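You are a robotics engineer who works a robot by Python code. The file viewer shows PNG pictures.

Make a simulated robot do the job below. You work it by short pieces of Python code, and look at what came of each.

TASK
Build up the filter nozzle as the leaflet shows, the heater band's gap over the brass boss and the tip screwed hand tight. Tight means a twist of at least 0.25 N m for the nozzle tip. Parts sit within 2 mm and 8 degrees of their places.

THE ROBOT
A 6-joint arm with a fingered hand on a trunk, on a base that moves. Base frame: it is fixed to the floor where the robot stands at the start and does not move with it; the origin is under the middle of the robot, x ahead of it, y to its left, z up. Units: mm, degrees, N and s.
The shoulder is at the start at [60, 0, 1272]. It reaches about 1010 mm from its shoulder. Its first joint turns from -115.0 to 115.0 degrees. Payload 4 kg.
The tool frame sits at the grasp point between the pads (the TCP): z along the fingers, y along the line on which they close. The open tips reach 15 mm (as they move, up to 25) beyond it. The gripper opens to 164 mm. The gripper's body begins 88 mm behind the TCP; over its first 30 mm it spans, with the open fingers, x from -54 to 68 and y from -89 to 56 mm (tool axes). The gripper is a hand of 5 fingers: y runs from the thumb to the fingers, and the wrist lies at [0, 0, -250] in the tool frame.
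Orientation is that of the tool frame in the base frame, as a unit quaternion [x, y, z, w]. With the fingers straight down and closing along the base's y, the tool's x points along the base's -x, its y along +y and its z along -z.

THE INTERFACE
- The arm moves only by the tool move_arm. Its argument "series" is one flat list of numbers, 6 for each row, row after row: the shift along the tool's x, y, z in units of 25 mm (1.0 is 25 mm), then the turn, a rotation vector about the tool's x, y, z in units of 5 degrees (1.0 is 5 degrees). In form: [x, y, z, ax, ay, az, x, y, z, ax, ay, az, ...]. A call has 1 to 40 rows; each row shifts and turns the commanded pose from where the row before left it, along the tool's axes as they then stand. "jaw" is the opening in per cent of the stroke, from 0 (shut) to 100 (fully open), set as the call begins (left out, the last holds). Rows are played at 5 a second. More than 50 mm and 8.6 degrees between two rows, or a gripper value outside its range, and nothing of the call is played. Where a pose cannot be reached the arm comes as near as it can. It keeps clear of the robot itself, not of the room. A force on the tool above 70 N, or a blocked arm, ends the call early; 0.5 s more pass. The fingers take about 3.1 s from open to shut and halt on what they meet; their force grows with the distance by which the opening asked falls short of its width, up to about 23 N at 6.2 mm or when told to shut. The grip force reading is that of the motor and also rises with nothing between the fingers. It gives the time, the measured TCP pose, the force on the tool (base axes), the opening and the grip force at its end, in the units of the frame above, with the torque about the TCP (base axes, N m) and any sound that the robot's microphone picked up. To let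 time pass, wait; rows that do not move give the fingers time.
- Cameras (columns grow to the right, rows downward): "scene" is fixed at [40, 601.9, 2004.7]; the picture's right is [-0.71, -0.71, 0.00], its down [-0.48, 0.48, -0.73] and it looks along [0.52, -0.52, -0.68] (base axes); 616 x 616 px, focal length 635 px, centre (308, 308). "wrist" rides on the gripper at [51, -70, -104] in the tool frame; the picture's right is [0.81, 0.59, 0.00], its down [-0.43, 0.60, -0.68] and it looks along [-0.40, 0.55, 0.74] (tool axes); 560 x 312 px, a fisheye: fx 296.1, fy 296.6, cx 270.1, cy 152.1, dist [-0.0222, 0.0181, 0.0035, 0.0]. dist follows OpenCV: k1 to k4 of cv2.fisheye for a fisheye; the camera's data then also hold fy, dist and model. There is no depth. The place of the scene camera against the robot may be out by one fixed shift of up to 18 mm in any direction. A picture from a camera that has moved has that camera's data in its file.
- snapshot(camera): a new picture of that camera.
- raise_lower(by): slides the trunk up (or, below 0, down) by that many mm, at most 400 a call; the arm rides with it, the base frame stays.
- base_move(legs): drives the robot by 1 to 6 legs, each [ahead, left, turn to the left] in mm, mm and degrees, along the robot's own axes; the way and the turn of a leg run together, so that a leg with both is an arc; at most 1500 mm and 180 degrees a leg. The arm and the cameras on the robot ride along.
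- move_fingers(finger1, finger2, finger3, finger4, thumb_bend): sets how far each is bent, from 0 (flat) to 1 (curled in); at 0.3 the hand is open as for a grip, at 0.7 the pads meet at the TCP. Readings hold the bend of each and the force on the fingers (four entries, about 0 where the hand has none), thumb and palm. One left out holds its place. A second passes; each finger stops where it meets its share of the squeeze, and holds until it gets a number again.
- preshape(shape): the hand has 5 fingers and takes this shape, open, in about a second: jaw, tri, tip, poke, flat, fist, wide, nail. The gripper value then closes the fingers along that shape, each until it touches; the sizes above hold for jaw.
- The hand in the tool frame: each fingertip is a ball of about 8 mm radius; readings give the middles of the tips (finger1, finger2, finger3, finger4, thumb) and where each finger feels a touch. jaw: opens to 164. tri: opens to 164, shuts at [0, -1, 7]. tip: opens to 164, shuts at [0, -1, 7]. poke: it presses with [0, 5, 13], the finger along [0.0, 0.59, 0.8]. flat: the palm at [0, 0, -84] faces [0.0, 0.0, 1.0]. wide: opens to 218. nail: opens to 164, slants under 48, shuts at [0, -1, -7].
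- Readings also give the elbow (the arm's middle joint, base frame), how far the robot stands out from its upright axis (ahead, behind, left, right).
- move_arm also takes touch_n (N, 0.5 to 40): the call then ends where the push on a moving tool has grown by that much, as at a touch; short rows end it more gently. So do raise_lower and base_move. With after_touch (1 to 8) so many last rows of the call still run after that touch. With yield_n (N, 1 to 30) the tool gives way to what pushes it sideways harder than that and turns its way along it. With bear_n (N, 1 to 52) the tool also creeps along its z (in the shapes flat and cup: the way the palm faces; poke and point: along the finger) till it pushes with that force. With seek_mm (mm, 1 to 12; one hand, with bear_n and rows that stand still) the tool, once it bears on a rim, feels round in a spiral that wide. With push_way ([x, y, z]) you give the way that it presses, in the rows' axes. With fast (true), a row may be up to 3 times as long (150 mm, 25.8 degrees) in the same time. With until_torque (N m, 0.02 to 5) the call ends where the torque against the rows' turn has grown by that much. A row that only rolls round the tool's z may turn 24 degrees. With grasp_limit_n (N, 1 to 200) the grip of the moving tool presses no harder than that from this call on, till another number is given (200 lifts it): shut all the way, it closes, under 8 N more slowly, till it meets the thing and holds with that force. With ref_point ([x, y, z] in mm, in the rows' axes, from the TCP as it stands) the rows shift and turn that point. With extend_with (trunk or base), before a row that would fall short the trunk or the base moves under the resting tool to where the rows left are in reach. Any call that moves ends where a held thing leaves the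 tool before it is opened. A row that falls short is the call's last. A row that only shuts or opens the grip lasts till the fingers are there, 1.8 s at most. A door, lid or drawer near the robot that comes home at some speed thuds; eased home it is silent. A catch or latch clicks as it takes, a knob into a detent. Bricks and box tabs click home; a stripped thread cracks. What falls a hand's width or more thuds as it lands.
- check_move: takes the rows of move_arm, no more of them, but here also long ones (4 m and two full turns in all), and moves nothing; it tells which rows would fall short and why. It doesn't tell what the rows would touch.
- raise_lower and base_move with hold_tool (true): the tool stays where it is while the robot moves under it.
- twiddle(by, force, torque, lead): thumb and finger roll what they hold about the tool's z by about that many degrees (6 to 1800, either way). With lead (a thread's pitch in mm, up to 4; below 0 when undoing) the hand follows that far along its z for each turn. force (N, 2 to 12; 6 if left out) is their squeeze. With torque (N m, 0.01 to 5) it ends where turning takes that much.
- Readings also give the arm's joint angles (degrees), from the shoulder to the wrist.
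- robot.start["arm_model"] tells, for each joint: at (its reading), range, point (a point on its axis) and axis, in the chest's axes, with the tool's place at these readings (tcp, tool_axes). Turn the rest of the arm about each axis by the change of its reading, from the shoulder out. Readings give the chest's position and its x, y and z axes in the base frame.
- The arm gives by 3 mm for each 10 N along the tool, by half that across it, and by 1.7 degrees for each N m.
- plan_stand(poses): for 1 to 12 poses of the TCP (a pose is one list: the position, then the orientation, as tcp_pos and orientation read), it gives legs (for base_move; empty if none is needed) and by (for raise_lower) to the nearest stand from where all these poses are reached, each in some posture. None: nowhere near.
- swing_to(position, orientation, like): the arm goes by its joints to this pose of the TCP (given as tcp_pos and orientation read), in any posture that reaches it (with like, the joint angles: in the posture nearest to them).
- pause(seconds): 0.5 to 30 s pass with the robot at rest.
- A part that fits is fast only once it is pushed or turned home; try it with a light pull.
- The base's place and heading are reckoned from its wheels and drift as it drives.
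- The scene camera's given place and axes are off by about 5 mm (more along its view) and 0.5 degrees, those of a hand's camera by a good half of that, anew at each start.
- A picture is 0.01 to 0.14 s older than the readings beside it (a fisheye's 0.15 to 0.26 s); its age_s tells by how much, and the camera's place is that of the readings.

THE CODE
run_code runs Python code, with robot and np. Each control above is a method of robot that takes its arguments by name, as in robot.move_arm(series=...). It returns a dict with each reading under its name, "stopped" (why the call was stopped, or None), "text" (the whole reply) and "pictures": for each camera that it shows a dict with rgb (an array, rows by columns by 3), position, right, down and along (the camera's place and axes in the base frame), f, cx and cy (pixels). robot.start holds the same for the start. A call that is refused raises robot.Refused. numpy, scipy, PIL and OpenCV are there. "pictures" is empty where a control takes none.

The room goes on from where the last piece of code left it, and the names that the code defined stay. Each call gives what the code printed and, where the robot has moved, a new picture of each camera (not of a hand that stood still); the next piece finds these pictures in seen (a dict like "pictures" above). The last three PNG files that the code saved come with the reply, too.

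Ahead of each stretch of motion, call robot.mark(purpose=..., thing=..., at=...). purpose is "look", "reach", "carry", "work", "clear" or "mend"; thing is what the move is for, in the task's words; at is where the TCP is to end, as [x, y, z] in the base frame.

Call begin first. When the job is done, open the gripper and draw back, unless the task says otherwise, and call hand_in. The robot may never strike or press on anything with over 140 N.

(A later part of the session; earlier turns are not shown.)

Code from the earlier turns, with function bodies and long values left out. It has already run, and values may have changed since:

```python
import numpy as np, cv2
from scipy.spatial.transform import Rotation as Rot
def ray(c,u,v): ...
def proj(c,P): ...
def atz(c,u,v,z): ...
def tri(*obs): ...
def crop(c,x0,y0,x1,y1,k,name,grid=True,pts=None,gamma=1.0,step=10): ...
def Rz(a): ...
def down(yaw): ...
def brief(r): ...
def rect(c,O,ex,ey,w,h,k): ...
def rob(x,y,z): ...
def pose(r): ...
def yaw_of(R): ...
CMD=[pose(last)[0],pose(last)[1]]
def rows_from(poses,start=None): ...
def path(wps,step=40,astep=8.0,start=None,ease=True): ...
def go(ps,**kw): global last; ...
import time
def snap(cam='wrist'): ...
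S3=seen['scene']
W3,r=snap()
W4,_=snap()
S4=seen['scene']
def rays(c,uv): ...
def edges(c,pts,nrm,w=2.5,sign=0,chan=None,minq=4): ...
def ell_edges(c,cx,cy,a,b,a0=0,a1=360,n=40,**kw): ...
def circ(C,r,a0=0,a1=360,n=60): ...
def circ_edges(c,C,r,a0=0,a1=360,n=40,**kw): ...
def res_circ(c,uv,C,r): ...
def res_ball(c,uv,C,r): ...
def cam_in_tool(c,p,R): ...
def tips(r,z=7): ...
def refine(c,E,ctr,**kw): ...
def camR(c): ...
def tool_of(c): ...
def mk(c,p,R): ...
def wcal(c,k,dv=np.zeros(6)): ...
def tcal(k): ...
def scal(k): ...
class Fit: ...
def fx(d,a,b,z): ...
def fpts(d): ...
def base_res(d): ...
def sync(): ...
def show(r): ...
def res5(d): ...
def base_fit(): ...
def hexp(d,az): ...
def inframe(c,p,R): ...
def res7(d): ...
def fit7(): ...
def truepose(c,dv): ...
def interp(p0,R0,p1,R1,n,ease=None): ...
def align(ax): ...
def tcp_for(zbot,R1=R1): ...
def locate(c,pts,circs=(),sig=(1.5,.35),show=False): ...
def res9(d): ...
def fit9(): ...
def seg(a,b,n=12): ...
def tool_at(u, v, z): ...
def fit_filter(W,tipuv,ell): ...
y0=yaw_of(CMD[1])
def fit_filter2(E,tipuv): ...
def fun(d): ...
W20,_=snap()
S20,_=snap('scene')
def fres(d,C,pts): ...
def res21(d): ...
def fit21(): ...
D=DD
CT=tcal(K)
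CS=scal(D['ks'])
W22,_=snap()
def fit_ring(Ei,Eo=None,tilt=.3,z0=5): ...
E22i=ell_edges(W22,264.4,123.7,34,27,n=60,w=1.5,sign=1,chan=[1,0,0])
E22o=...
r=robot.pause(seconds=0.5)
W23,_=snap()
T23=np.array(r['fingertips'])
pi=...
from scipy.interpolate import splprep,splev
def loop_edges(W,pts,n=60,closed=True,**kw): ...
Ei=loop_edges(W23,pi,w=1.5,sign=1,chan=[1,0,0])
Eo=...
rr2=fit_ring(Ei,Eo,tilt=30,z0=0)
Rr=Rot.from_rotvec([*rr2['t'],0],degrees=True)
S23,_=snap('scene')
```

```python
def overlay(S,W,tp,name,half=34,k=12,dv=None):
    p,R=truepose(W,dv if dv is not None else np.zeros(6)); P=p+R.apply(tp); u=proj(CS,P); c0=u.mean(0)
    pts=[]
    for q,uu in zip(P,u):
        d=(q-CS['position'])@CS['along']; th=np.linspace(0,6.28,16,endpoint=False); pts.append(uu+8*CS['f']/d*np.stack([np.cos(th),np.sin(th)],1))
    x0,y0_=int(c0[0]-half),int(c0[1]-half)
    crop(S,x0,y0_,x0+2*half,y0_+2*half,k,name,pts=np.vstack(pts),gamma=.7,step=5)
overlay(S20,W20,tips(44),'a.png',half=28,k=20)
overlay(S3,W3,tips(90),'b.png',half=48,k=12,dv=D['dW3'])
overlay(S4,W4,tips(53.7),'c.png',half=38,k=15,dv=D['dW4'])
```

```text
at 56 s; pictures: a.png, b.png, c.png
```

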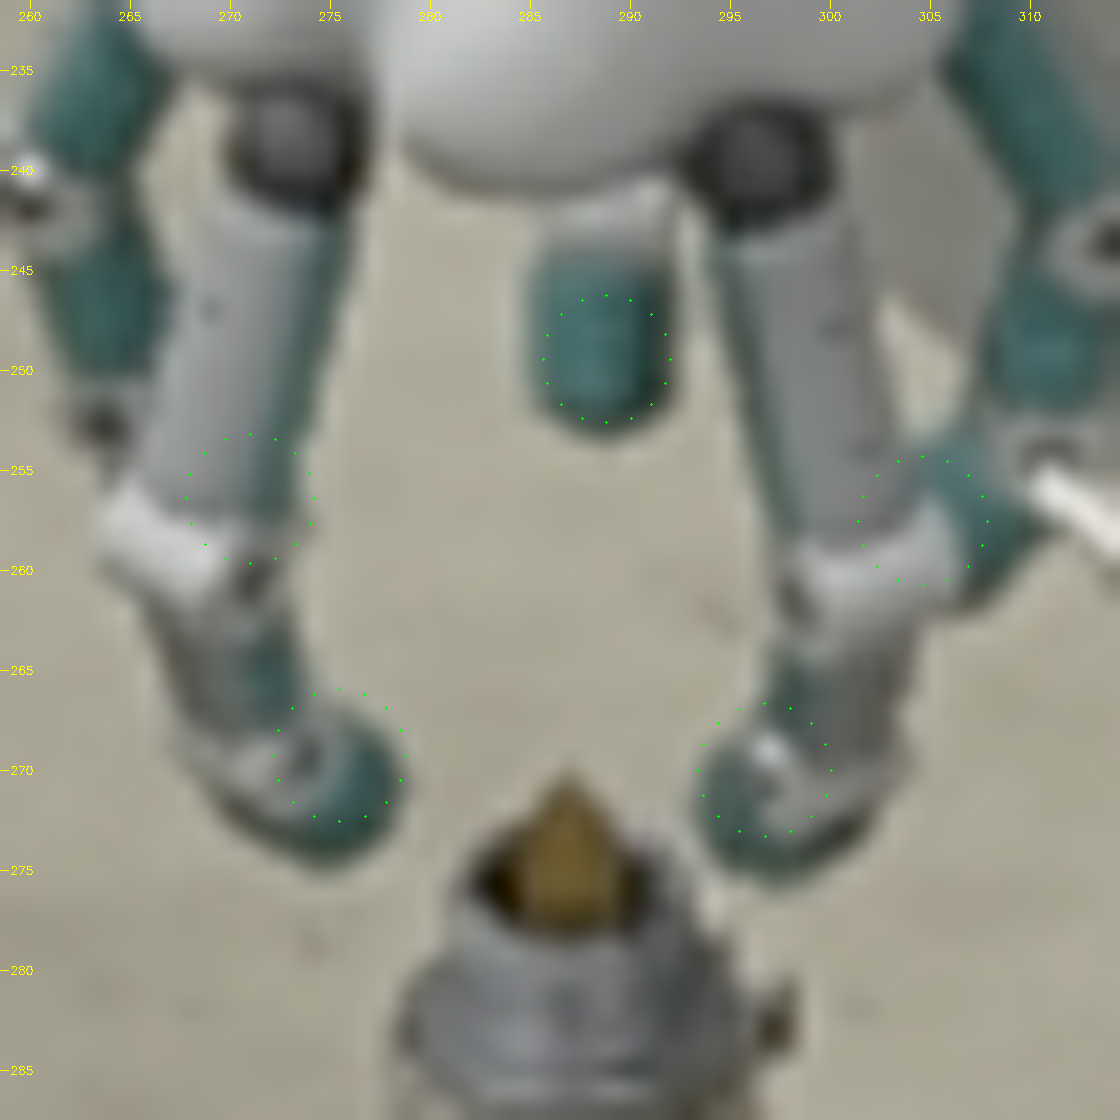

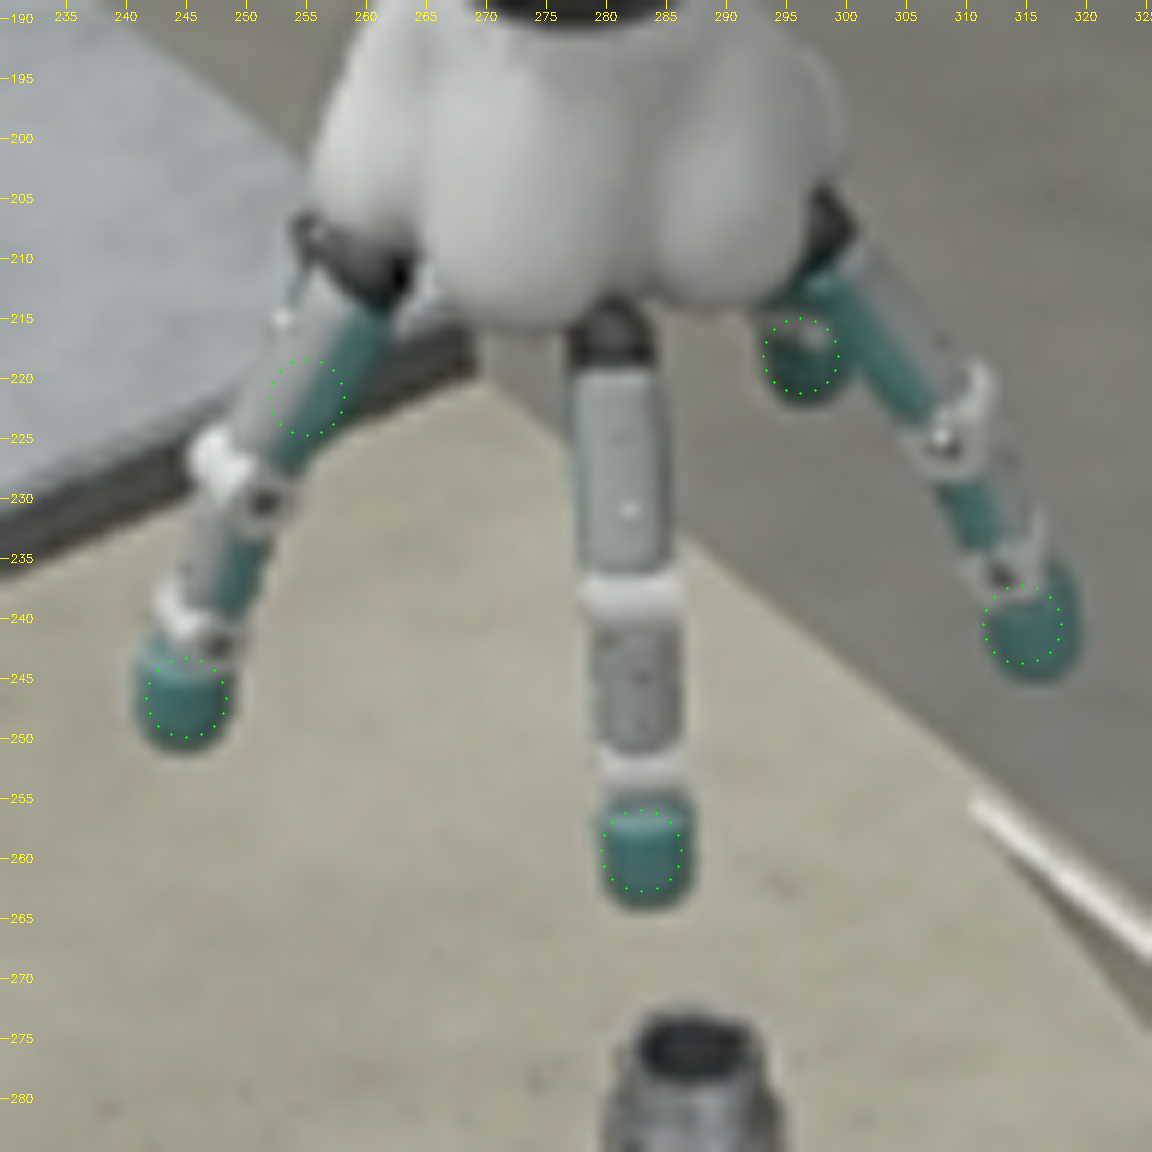

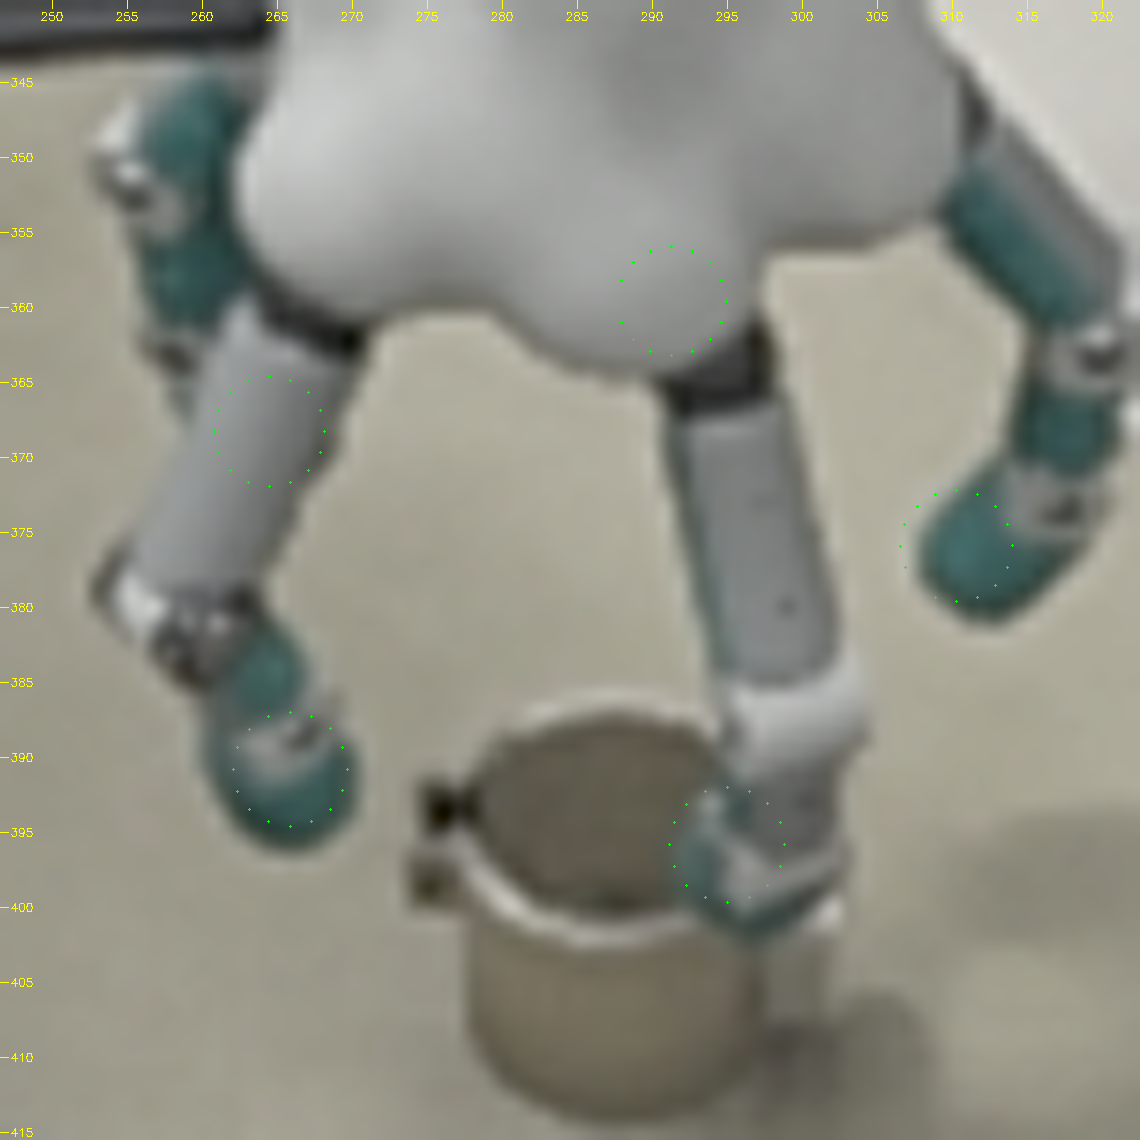

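```python
def fit22():
    f=fit21()
    f.pr=[q for q in f.pr if q[0] not in ('rt','zt','k','dW7')]
    f.pr+=[('rt',np.array([56.0]),np.array([.15])),('zt',np.array([5.1]),np.array([.2])),('k',np.zeros(6),np.array([4,4,5,.4,.4,.4])),('dW7',np.zeros(6),np.array([1,1,1,.25,.25,.25]))]
    for n,v in D.items():
        if n in f.n: f.x[f.n[n]]=list(np.atleast_1d(v))
    return f
Dn=fit22().solve(lambda d: base_res(d)+res5(d)+res7(d)+res9(d)+res21(d))
Dold=D; D=Dn;K=D['k'];BODY=np.array(D['fxy']);CT=tcal(K);CS=scal(D['ks'])
print('ring before closing'); rr=fit_ring(E22i,E22o)
print('ring now'); rr2=fit_ring(Ei,Eo,tilt=30,z0=0)
Rr=Rot.from_rotvec([*rr2['t'],0],degrees=True)
for t in T23:
    q=Rr.inv().apply(t-rr2['c']); rad=np.hypot(*q[:2]); dr=max(rad-D['rro'],0); dz=q[2]-np.clip(q[2],0,4.5)
    print(t,'radial',round(rad-D['rro'],1),'below ring top',round(q[2],1),'dist',round(np.hypot(dr,dz),1))
```

```text
k [ 2.53 -1.06 -6.04 -0.24  0.19  0.19] +- [0.25 0.29 0.56 0.1  0.07 0.07]
ks [30.44  3.97  3.63 -0.15  0.67  1.36] +- [ 7.01  6.93 10.76  0.32  0.31  0.32]
fxy [ 960.49 -240.34] +- [0.35 0.44]
fyaw -8.9 +- 0.11
T 861.89 +- 0.74
plate [59.65 41.28] +- [0.18 0.15]
blk 30.99 +- 0.11
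hp 11.0 +- 0.31
hb 34.44 +- 0.35
ztop 978.72 +- 0.64
sx 46.9 +- 0.16
sh 4.39 +- 0.35
rb 12.61 +- 0.06
band [735.48 -12.54] +- [0.55 0.63]
bh 43.2 +- 0.25
bri 20.81 +- 0.08
bro 23.72 +- 0.1
rt 55.94 +- 0.15
zt 5.11 +- 0.2
rball 10.19 +- 0.11
dW2 [-0.15 -0.18 -0.21 -0.02  0.02  0.02] +- [0.72 0.68 0.72 0.1  0.09 0.09]
dW3 [-0.11 -0.03  0.49  0.04 -0.12 -0.01] +- [0.49 0.41 0.58 0.1  0.11 0.11]
dW4 [-0.19  0.74  0.7   0.02  0.1   0.04] +- [0.53 0.73 0.64 0.09 0.12 0.08]
dW5 [ 0.08 -1.22 -0.19 -0.1   0.03 -0.03] +- [0.5  0.73 0.53 0.1  0.1  0.08]
dW7 [ 0.33 -1.37  1.13  1.03  0.58  0.53] +- [0.44 0.47 0.62 0.18 0.15 0.12]
rh 27.92 +- 0.12
zh 909.62 +- 0.7
rbar 19.67 +- 0.09
zs 958.92 +- 0.69
rtop 14.97 +- 0.15
bp [ 1.52  6.15 -7.44] +- [0.25 0.37 0.61]
bt [0.52 0.39] +- [0.21 0.2 ]
dW8 [ 0.61  0.38 -0.5  -0.07  0.16 -0.03] +- [0.4  0.42 0.48 0.14 0.13 0.1 ]
dW9 [-0.49  0.37 -0.24 -0.16 -0.08 -0.09] +- [0.35 0.39 0.4  0.12 0.09 0.1 ]
b9 [ 960.54 -240.84  955.9 ] +- [0.35 0.54 0.8 ]
dW16 [-0.    0.48  0.14 -0.16  0.09 -0.08] +- [0.36 0.41 0.54 0.12 0.1  0.1 ]
dW18 [-0.33  0.2  -0.62 -0.02 -0.07  0.05] +- [0.45 0.48 0.64 0.17 0.15 0.11]
dW19 [-0.28 -0.27  0.39  0.   -0.18 -0.07] +- [0.46 0.48 0.63 0.17 0.16 0.11]
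dW21 [ 0.69  0.16 -0.95 -0.19  0.2   0.09] +- [0.51 0.5  0.58 0.21 0.16 0.11]
ring [1145.07 -158.62  880.69] +- [0.51 0.6  0.74]
rri 16.39 +- 0.07
rro 22.03 +- 0.12
rms [1.1, 1.14, 0.73, 1.01, 0.49, 0.77, 0.47, 1.99, 0.27, 0.33, 0.44, 0.3, 0.61, 0.33, 0.51, 0.37, 1.31, 0.49, 1.24, 0.25, 1.26, 1.37, 0.6, 0.29, 0.48, 0.6, 0.93, 0.23, 1.01, 0.31, 0.36, 0.22, 0.75, 0.35, 0.36, 0.76, 0.53, 0.45, 0.36, 0.35, 0.6, 0.77, 0.23, 0.57, 0.65, 1.06, 0.32, 0.19, 0.25, 0.34, 0.22, 0.18, 0.21, 0.41, 0.31]
ring before closing
c [ 0.67 -2.61  1.96] +- [0.11 0.14 0.22]
t [ 0.   -0.29] +- [0.22 0.26]
rms [0.78, 0.44]
ring now
c [ 0.55 -1.35 -6.91] +- [0.15 0.22 0.32]
t [-16.07   8.73] +- [0.36 0.49]
rms [0.86, 2.23]
[23.3 -7.1  5.9] radial 0.8 below ring top 14.0 dist 9.5
[13.3 17.7  4.9] radial -3.9 below ring top 18.4 dist 13.9
[-13.6  18.1   4.7] radial 0.5 below ring top 14.3 dist 9.8
[-25.4  -8.    6. ] radial 7.0 below ring top 6.5 dist 7.3
[  0.1 -26.    6.4] radial 5.4 below ring top 5.8 dist 5.5
at 56 s; pictures: none, as the robot has not moved
```

```python
p0,R0=CMD[0].copy(),CMD[1]
tgt=p0+R0.apply([0.6,-2.4,-3.0])
robot.mark(purpose='mend',thing='sealing ring',at=[float(x) for x in tgt])
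r=go([(p0,R0)]*3+[(tgt,R0)],jaw=35); show(r)
time.sleep(0.3)
W24,_=snap(); crop(W24,180,30,355,205,6,'a.png',gamma=.7,step=5,pts=E22i)
```

```text
{'stopped': None, 'time_s': 58.5, 'tcp_pos': [1145.2, -160.7, 885.9], 'ft_force': [0.3, 0.6, -0.2], 'ft_torque': [-0.01, -0.01, 0.03], 'finger_gap': 57.8, 'gripper_force': 0.1, 'finger forces': [0.0, 0.0, 0.0, 0.0, 0.0, 0.0], 'fingertips': [[34.2, -10.6, 5.0], [20.7, 28.9, 5.9], [-20.6, 29.9, 6.0], [-35.6, -10.6, 6.2], [0.0, -36.8, 6.9]], 'joint angles': [20.9, 46.1, 0.0, 109.4, -0.2, 24.3, -70.2]}
['bend: [0.56, 0.56, 0.56, 0.56, 0.56]', "joints allow a turn about the tool's z of: [240.0, -100.0]"]
at 59 s; pictures: scene, wrist, a.png
```

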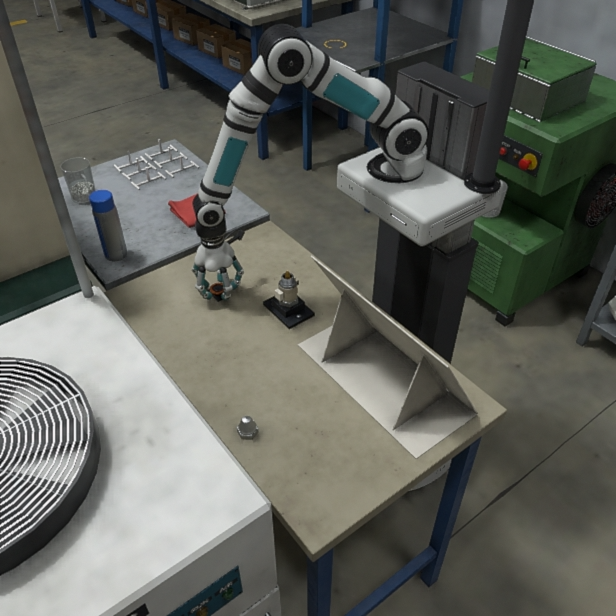

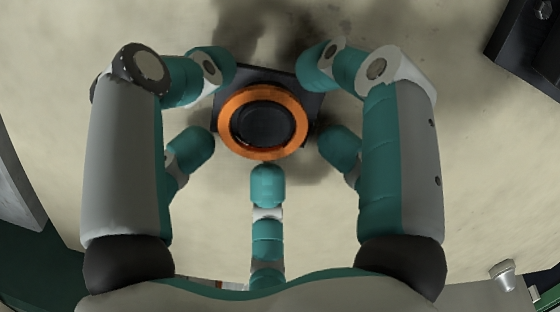

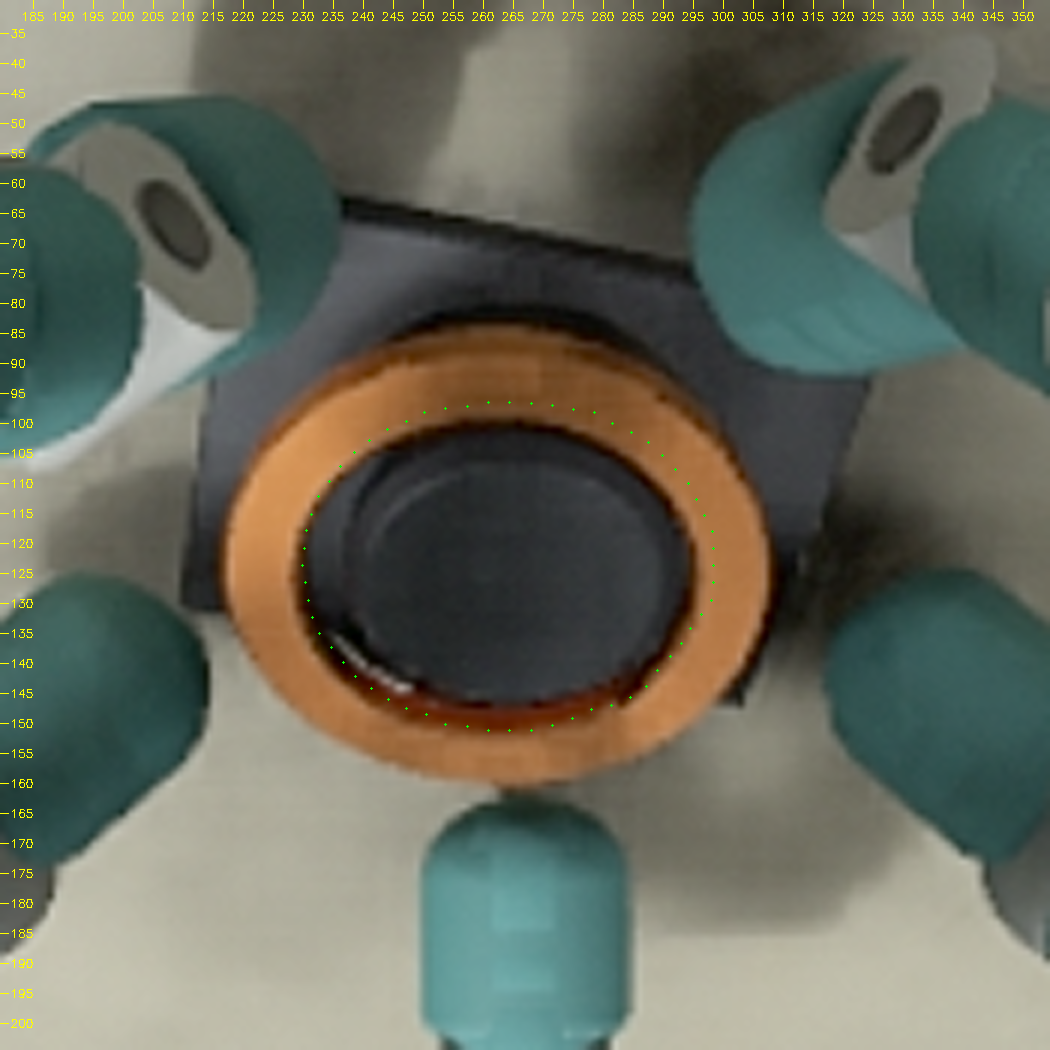

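```python
E24i=ell_edges(W24,262,126,33.4,26.5,n=60,w=1.5,sign=1,chan=[1,0,0])
E24o=np.vstack([ell_edges(W24,262.3,124,45.6,36.5,30,150,24,w=1.8,sign=0),ell_edges(W24,262.3,124,45.6,36.5,170,205,8,w=1.3,sign=-1),ell_edges(W24,262.3,124,45.6,36.5,-25,20,8,w=1.3,sign=-1)])
rr=fit_ring(E24i,E24o)
print('pin',atz(CT,265,126,rr['c'][2]-1), 'before',atz(CT,264,125.5,1))
print(tool_of(W24)[0],tool_of(W22)[0])
```

```text
c [-1.42 -1.45  2.98] +- [0.11 0.14 0.23]
t [ 0.06 -0.09] +- [0.22 0.22]
rms [0.53, 0.46]
pin [ 0.78324803 -2.02211091  1.97512295] before [ 1.04053336 -3.14418709  1.        ]
[1145.16136433 -160.29246281  884.8201128 ] [1144.42774535 -158.03897134  880.61180291]
at 59 s; pictures: none, as the robot has not moved
```

```python
p0,R0=CMD[0].copy(),CMD[1]
tgt=p0+R0.apply([0.3,-1.6,-1.3])
r=go([(tgt,R0)]*5,jaw=0,grasp_limit_n=3); show(r)
time.sleep(0.3)
W25,_=snap(); crop(W25,180,30,355,205,6,'a.png',gamma=.7,step=5,pts=E24i)
```

```text
{'stopped': None, 'time_s': 60.0, 'tcp_pos': [1147.2, -162.0, 886.3], 'ft_force': [-0.4, 0.1, -0.1], 'ft_torque': [0.0, 0.02, 0.01], 'finger_gap': 40.2, 'gripper_force': 3.4, 'finger forces': [2.0, 2.6, 3.3, 1.8, 3.4, 0.0], 'fingertips': [[25.6, -8.7, 6.5], [17.4, 23.2, 7.6], [-16.3, 23.4, 7.6], [-28.1, -8.7, 5.5], [-0.6, -27.1, 7.3]], 'joint angles': [21.0, 45.9, 0.0, 109.6, -0.2, 24.4, -70.4]}
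['mean force: [-0.07, -0.15, 0.55]', 'bend: [0.61, 0.6, 0.6, 0.6, 0.61]', 'touch: [[21.0, -5.9, 6.8], [14.2, 18.3, 7.2], [-12.7, 18.3, 6.4], [-21.2, -6.0, 6.6], [0.0, -21.3, 6.5]]', "joints allow a turn about the tool's z of: [240.0, -100.0]"]
at 60 s; pictures: scene, wrist, a.png
```

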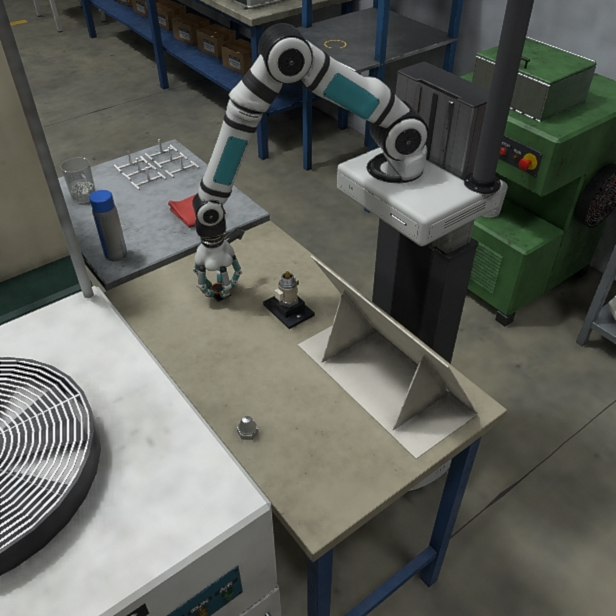

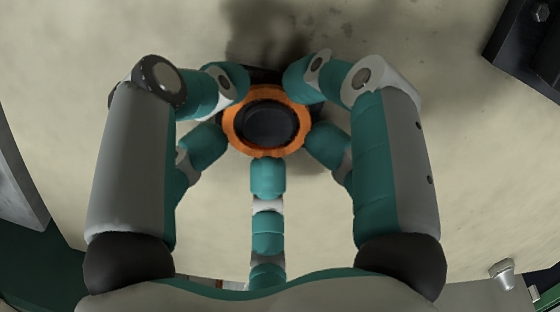

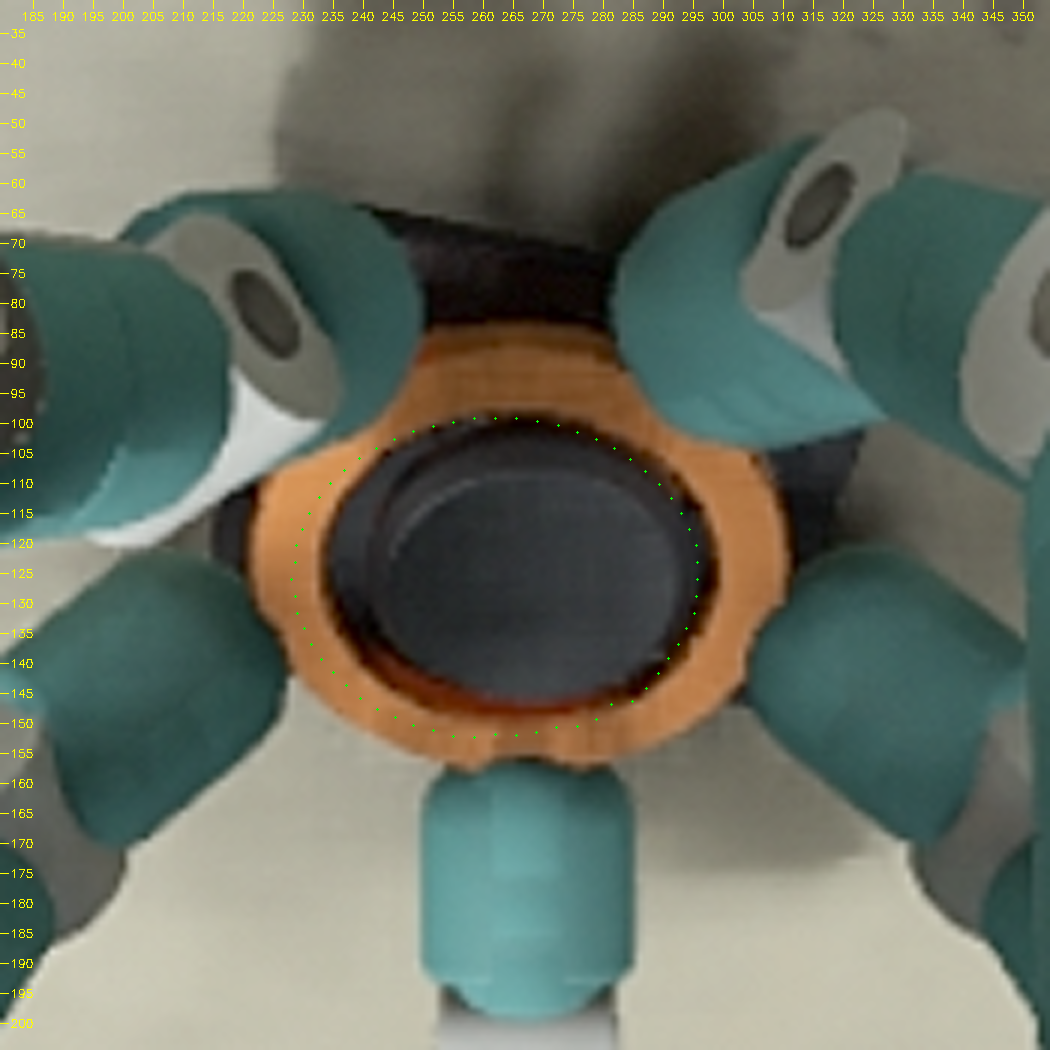

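```python
E25i=ell_edges(W25,266,124,33,25.5,n=60,w=1.8,sign=1,chan=[1,0,0]); rr=fit_ring(E25i,tilt=3)
p0=CMD[0].copy(); print(p0)
tgt=np.array([BODY[0]+1.0,BODY[1]-0.5,D['ztop']+6+9])
robot.mark(purpose='carry',thing='sealing ring',at=[float(x) for x in tgt])
ps=[(p0+[0,0,4],CMD[1]),(p0+[0,0,12],CMD[1])]
ps+=path([[p0[0]-2,p0[1]-1,925,y0],[1090,-185,1000,36],[1000,-226,1032,29],[tgt[0]+1,tgt[1],1020,27],[*tgt,27]],start=ps[-1],step=35)
ps=ps[:-1]+[(tgt+[0,0,5],down(27)),(tgt,down(27))] if ps[-2][0][2]>tgt[2]+6 else ps
print([q[0].round(0).tolist() for q in ps])
r=go(ps); show(r)
time.sleep(0.3)
W26,_=snap(); print(tool_of(W26)[0]); crop(W26,180,10,355,185,6,'a.png',gamma=.7,step=5)
```

```text
c [-0.01 -0.21  4.4 ] +- [0.2  0.25 0.42]
t [1.27 1.04] +- [0.52 0.5 ]
rms [0.99]
[1146.99305355 -162.16395217  885.3       ]
[[1147.0, -162.0, 889.0], [1147.0, -162.0, 897.0], [1146.0, -163.0, 914.0], [1138.0, -166.0, 946.0], [1120.0, -173.0, 973.0], [1097.0, -182.0, 995.0], [1070.0, -194.0, 1011.0], [1042.0, -207.0, 1024.0], [1013.0, -221.0, 1031.0], [982.0, -233.0, 1030.0], [962.0, -241.0, 1010.0], [961.0, -241.0, 999.0], [961.0, -241.0, 994.0]]
{'stopped': None, 'time_s': 63.5, 'tcp_pos': [959.7, -241.0, 996.5], 'ft_force': [0.4, -0.2, -0.3], 'ft_torque': [0.02, 0.01, 0.0], 'finger_gap': 39.9, 'gripper_force': 3.0, 'finger forces': [2.1, 2.8, 3.1, 2.0, 3.4, 0.0], 'fingertips': [[25.6, -8.7, 6.5], [17.4, 23.2, 7.6], [-16.9, 23.5, 7.1], [-28.1, -8.7, 5.5], [-0.6, -27.1, 7.3]], 'joint angles': [0.7, 16.9, 0.0, 138.4, 0.3, 24.8, -37.0]}
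['bend: [0.61, 0.6, 0.6, 0.6, 0.61]', 'touch: [[20.5, -6.1, 7.1], [13.7, 17.8, 7.5], [-13.1, 18.4, 7.0], [-21.4, -6.9, 7.4], [0.0, -21.1, 6.2]]', "joints allow a turn about the tool's z of: [210.0, -130.0]"]
[ 959.29122409 -240.09349455  995.60735276]
at 64 s; pictures: scene, wrist, a.png
```

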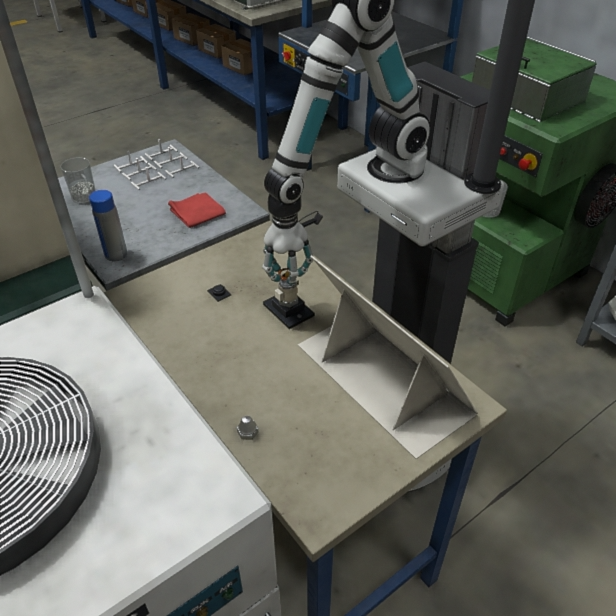

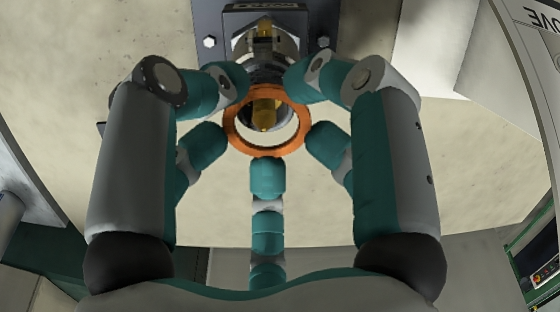

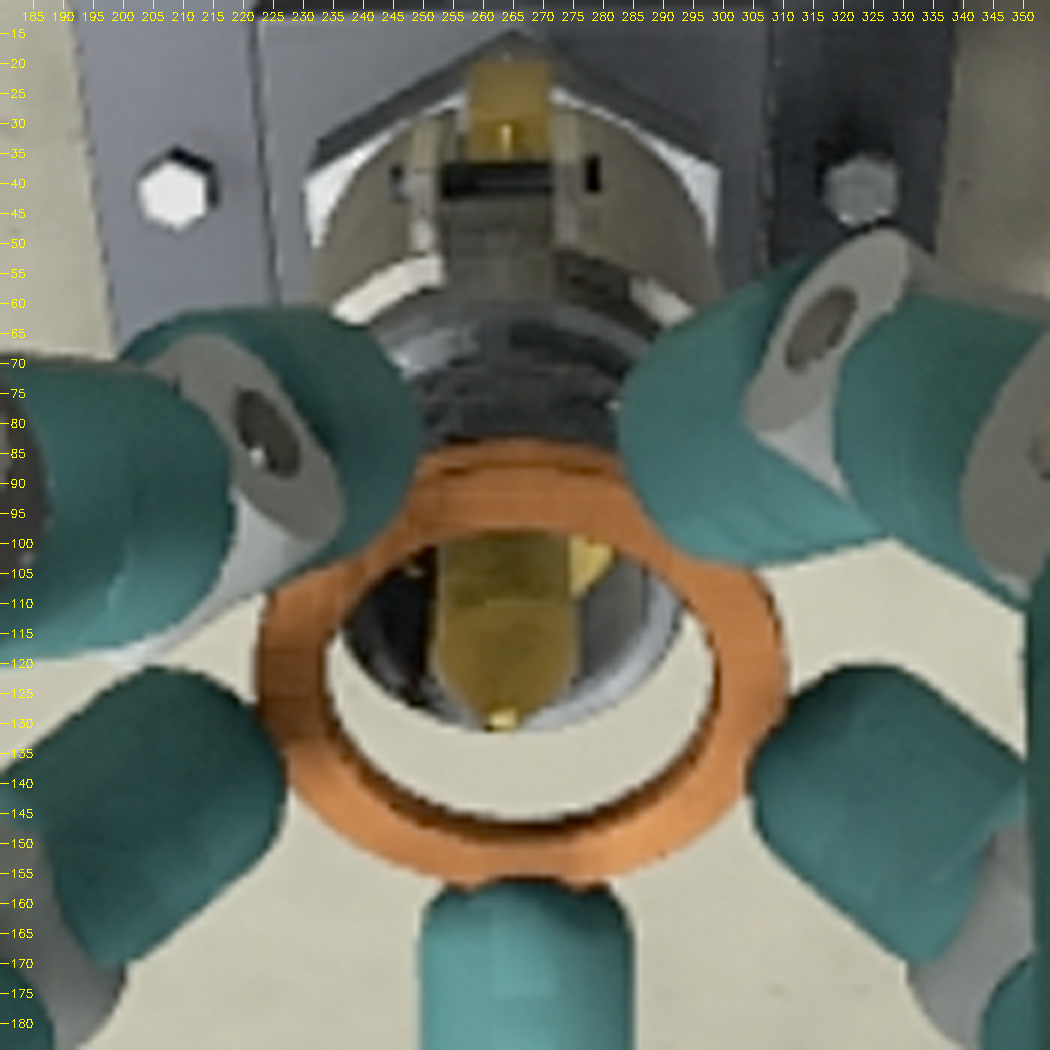

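```python
Ei=np.vstack([ell_edges(W26,266,124,33,26.2,15,165,24,w=1.5,sign=1,chan=[1,0,0]),ell_edges(W26,266,124,33,26.2,215,325,16,w=1.8,sign=1,chan=[1,-.5,0],minq=2),ell_edges(W26,266,124,32.7,26,172,192,5,w=1.5,sign=-1),ell_edges(W26,266,124,32.7,26,-15,5,5,w=1.5,sign=-1)])
rr=fit_ring(Ei,tilt=3)
pts26={'sR':(208.3,42),'sL':(323,41.2),-30:(230.2,39.7),-150:(299.7,38)}
Et=loop_edges(W26,[(237,114),(241,121),(247,126.5),(255,130.5),(264,131.5),(274,130),(283,125.5),(290,118.5),(293,112.5)],closed=False,n=24,w=1.5,sign=1,ctr=(264,108))
crop(W26,200,0,330,30,8,'b.png',gamma=.6,step=5)
dv=locate(W26,pts26,[(Et,D['ztop']-.3,D['rtop']+.3)],sig=(1.5,.3)); C=wcal(W26,K,dv)
p,R=truepose(W26,dv); b=p+R.apply(rr['c']+[0,0,4.5]); print('tool',p,'ring bottom-body',b-np.r_[BODY,D['ztop']], 'tilt',(R*Rot.from_rotvec([*rr['t'],0],degrees=True)).apply([0,0,1]))
crop(W26,215,75,320,165,10,'a.png',gamma=.7,step=5,pts=np.vstack([Ei,Et]))
S26,_=snap('scene'); crop(S26,268,258,308,298,24,'c.png',gamma=.7,step=5,pts=proj(CS,np.vstack([circ(b+[0,0,4.5],D['rri'],n=20)])))
```

```text
c [-1.1   1.44  7.26] +- [0.3  0.4  0.66]
t [-0.9 -1.5] +- [0.66 0.66]
rms [0.91]
dv [ 0.53  0.98  0.47 -0.23  0.13  0.06] +- [0.17 0.56 0.59 0.23 0.13 0.22]
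rms [0.87, 0.48]
tool [ 959.82180697 -239.11683762  996.0775826 ] ring bottom-body [-0.39354934  2.94360418  5.59149204] tilt [ 0.01160491  0.0210197  -0.99971171]
at 64 s; pictures: b.png, a.png, c.png
```

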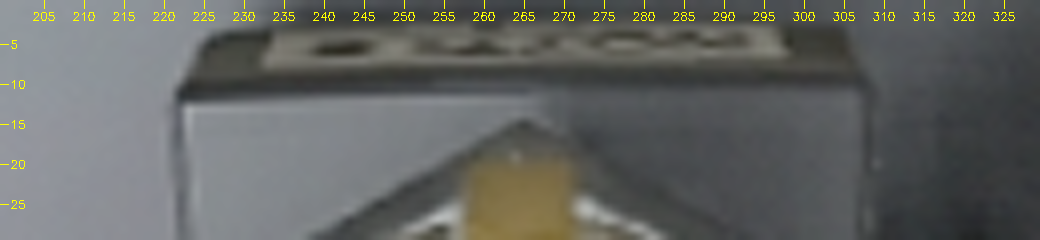

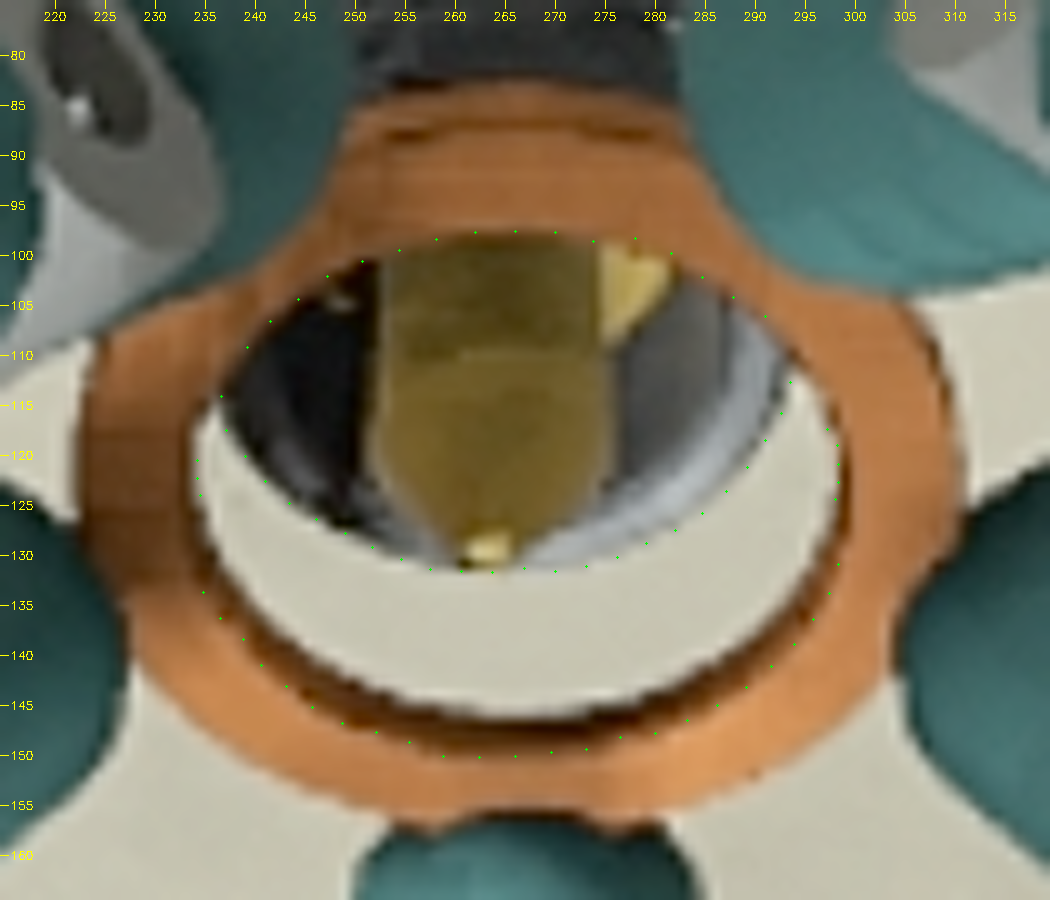

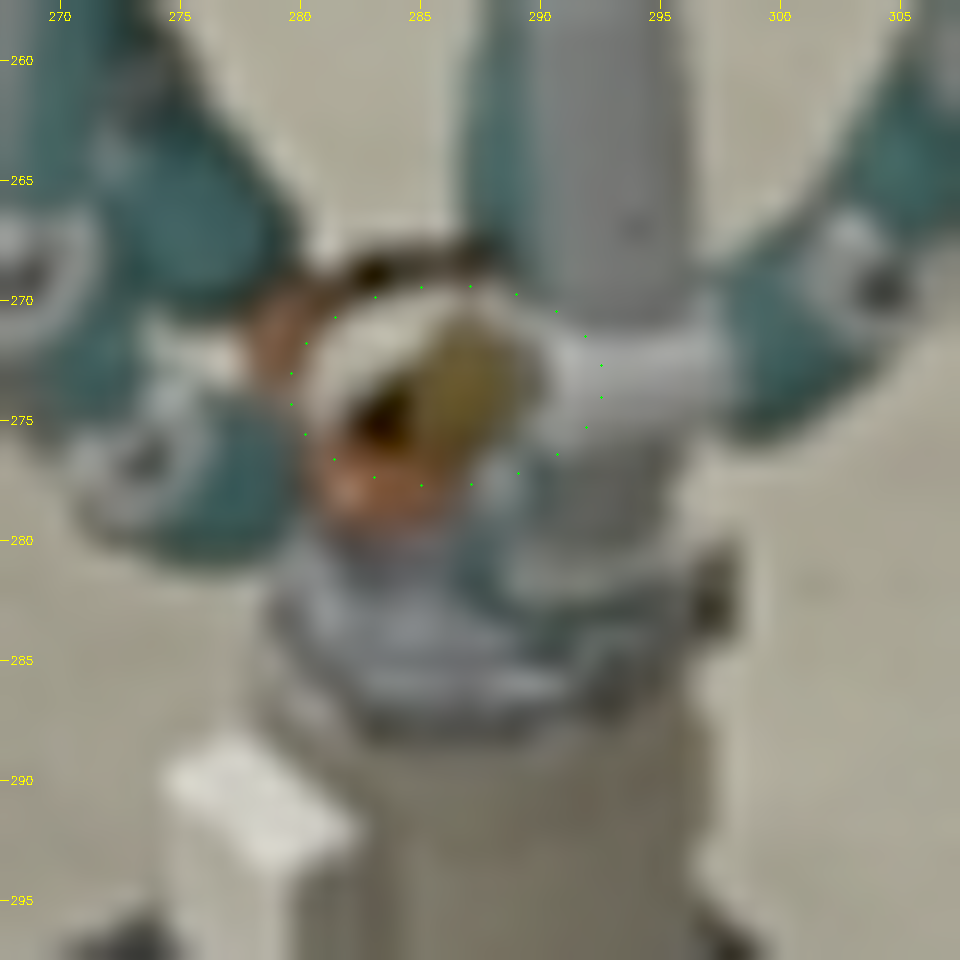

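```python
p0,R0=CMD[0].copy(),CMD[1]
robot.mark(purpose='carry',thing='sealing ring',at=[float(BODY[0]),float(BODY[1]),968.5])
r=go([(p0+[0.8,-1.6,-3.5],R0),(p0+[0.8,-1.6,-7],R0)]); show(r)
time.sleep(0.3)
W27,_=snap(); print(tool_of(W27)[0]); crop(W27,195,15,340,165,7,'a.png',gamma=.7,step=5)
```

```text
{'stopped': None, 'time_s': 64.3, 'tcp_pos': [961.9, -242.7, 989.2], 'ft_force': [0.2, 0.8, -0.5], 'ft_torque': [0.03, 0.03, 0.02], 'finger_gap': 39.9, 'gripper_force': 2.5, 'finger forces': [2.2, 2.9, 3.0, 1.9, 3.5, 0.1], 'fingertips': [[25.6, -8.7, 6.5], [17.4, 23.2, 7.6], [-16.9, 23.5, 7.1], [-28.1, -8.7, 5.5], [-0.6, -27.1, 7.3]], 'joint angles': [0.9, 18.1, 0.0, 138.5, 0.3, 23.6, -37.2]}
['bend: [0.61, 0.6, 0.6, 0.6, 0.61]', 'touch: [[21.5, -6.1, 7.1], [14.7, 18.0, 7.3], [-12.5, 18.1, 7.4], [-22.2, -6.2, 6.8], [0.4, -20.8, 7.2]]', "joints allow a turn about the tool's z of: [210.0, -130.0]"]
[ 960.23774609 -241.45354635  988.38236007]
at 64 s; pictures: scene, wrist, a.png
```

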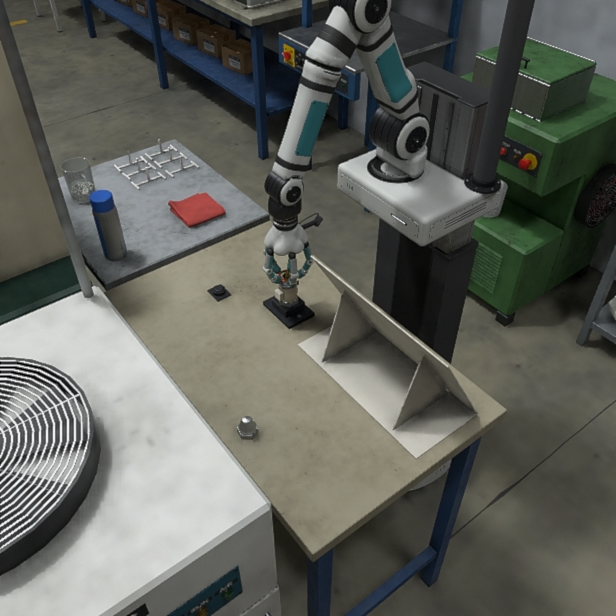

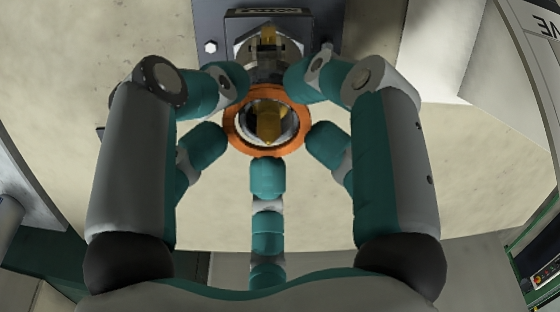

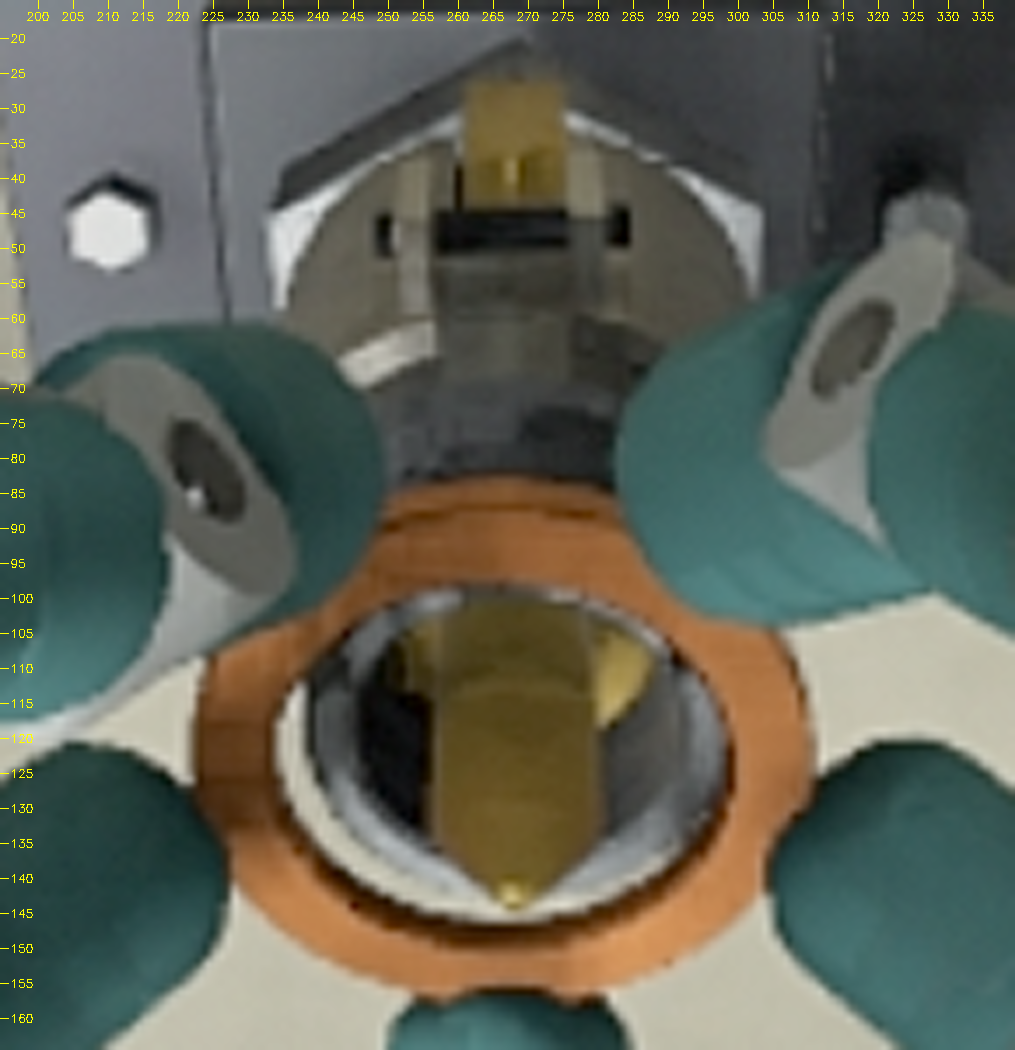

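```python
p0,R0=CMD[0].copy(),CMD[1]
r=go([(p0+[-0.8,0.1,-0.3],R0),(p0+[-0.8,0.1,-2],R0),(p0+[-0.8,0.1,-4],R0),(p0+[-0.8,0.1,-7],R0)],touch_n=3); show(r)
time.sleep(0.3)
W28,_=snap(); print(tool_of(W28)[0]); crop(W28,195,25,340,175,7,'a.png',gamma=.7,step=5)
```

```text
{'stopped': None, 'time_s': 65.5, 'tcp_pos': [960.8, -244.0, 982.3], 'ft_force': [-2.0, 0.0, 0.4], 'ft_torque': [-0.01, 0.01, -0.02], 'finger_gap': 39.7, 'gripper_force': 3.7, 'finger forces': [2.5, 3.3, 3.0, 1.7, 3.4, 0.0], 'fingertips': [[25.6, -8.7, 6.5], [17.4, 23.2, 7.6], [-16.9, 23.5, 7.1], [-28.1, -8.7, 5.5], [-0.6, -27.1, 7.3]], 'joint angles': [0.9, 19.3, 0.0, 138.4, 0.3, 22.5, -37.2]}
['bend: [0.61, 0.6, 0.6, 0.6, 0.61]', 'touch: [[20.5, -6.7, 6.3], [14.4, 18.7, 7.1], [-12.7, 18.7, 7.4], [-22.2, -5.6, 6.9], [0.2, -20.8, 7.2]]', "joints allow a turn about the tool's z of: [210.0, -130.0]"]
[ 961.78222916 -242.94869792  981.4026865 ]
at 65 s; pictures: scene, wrist, a.png
```

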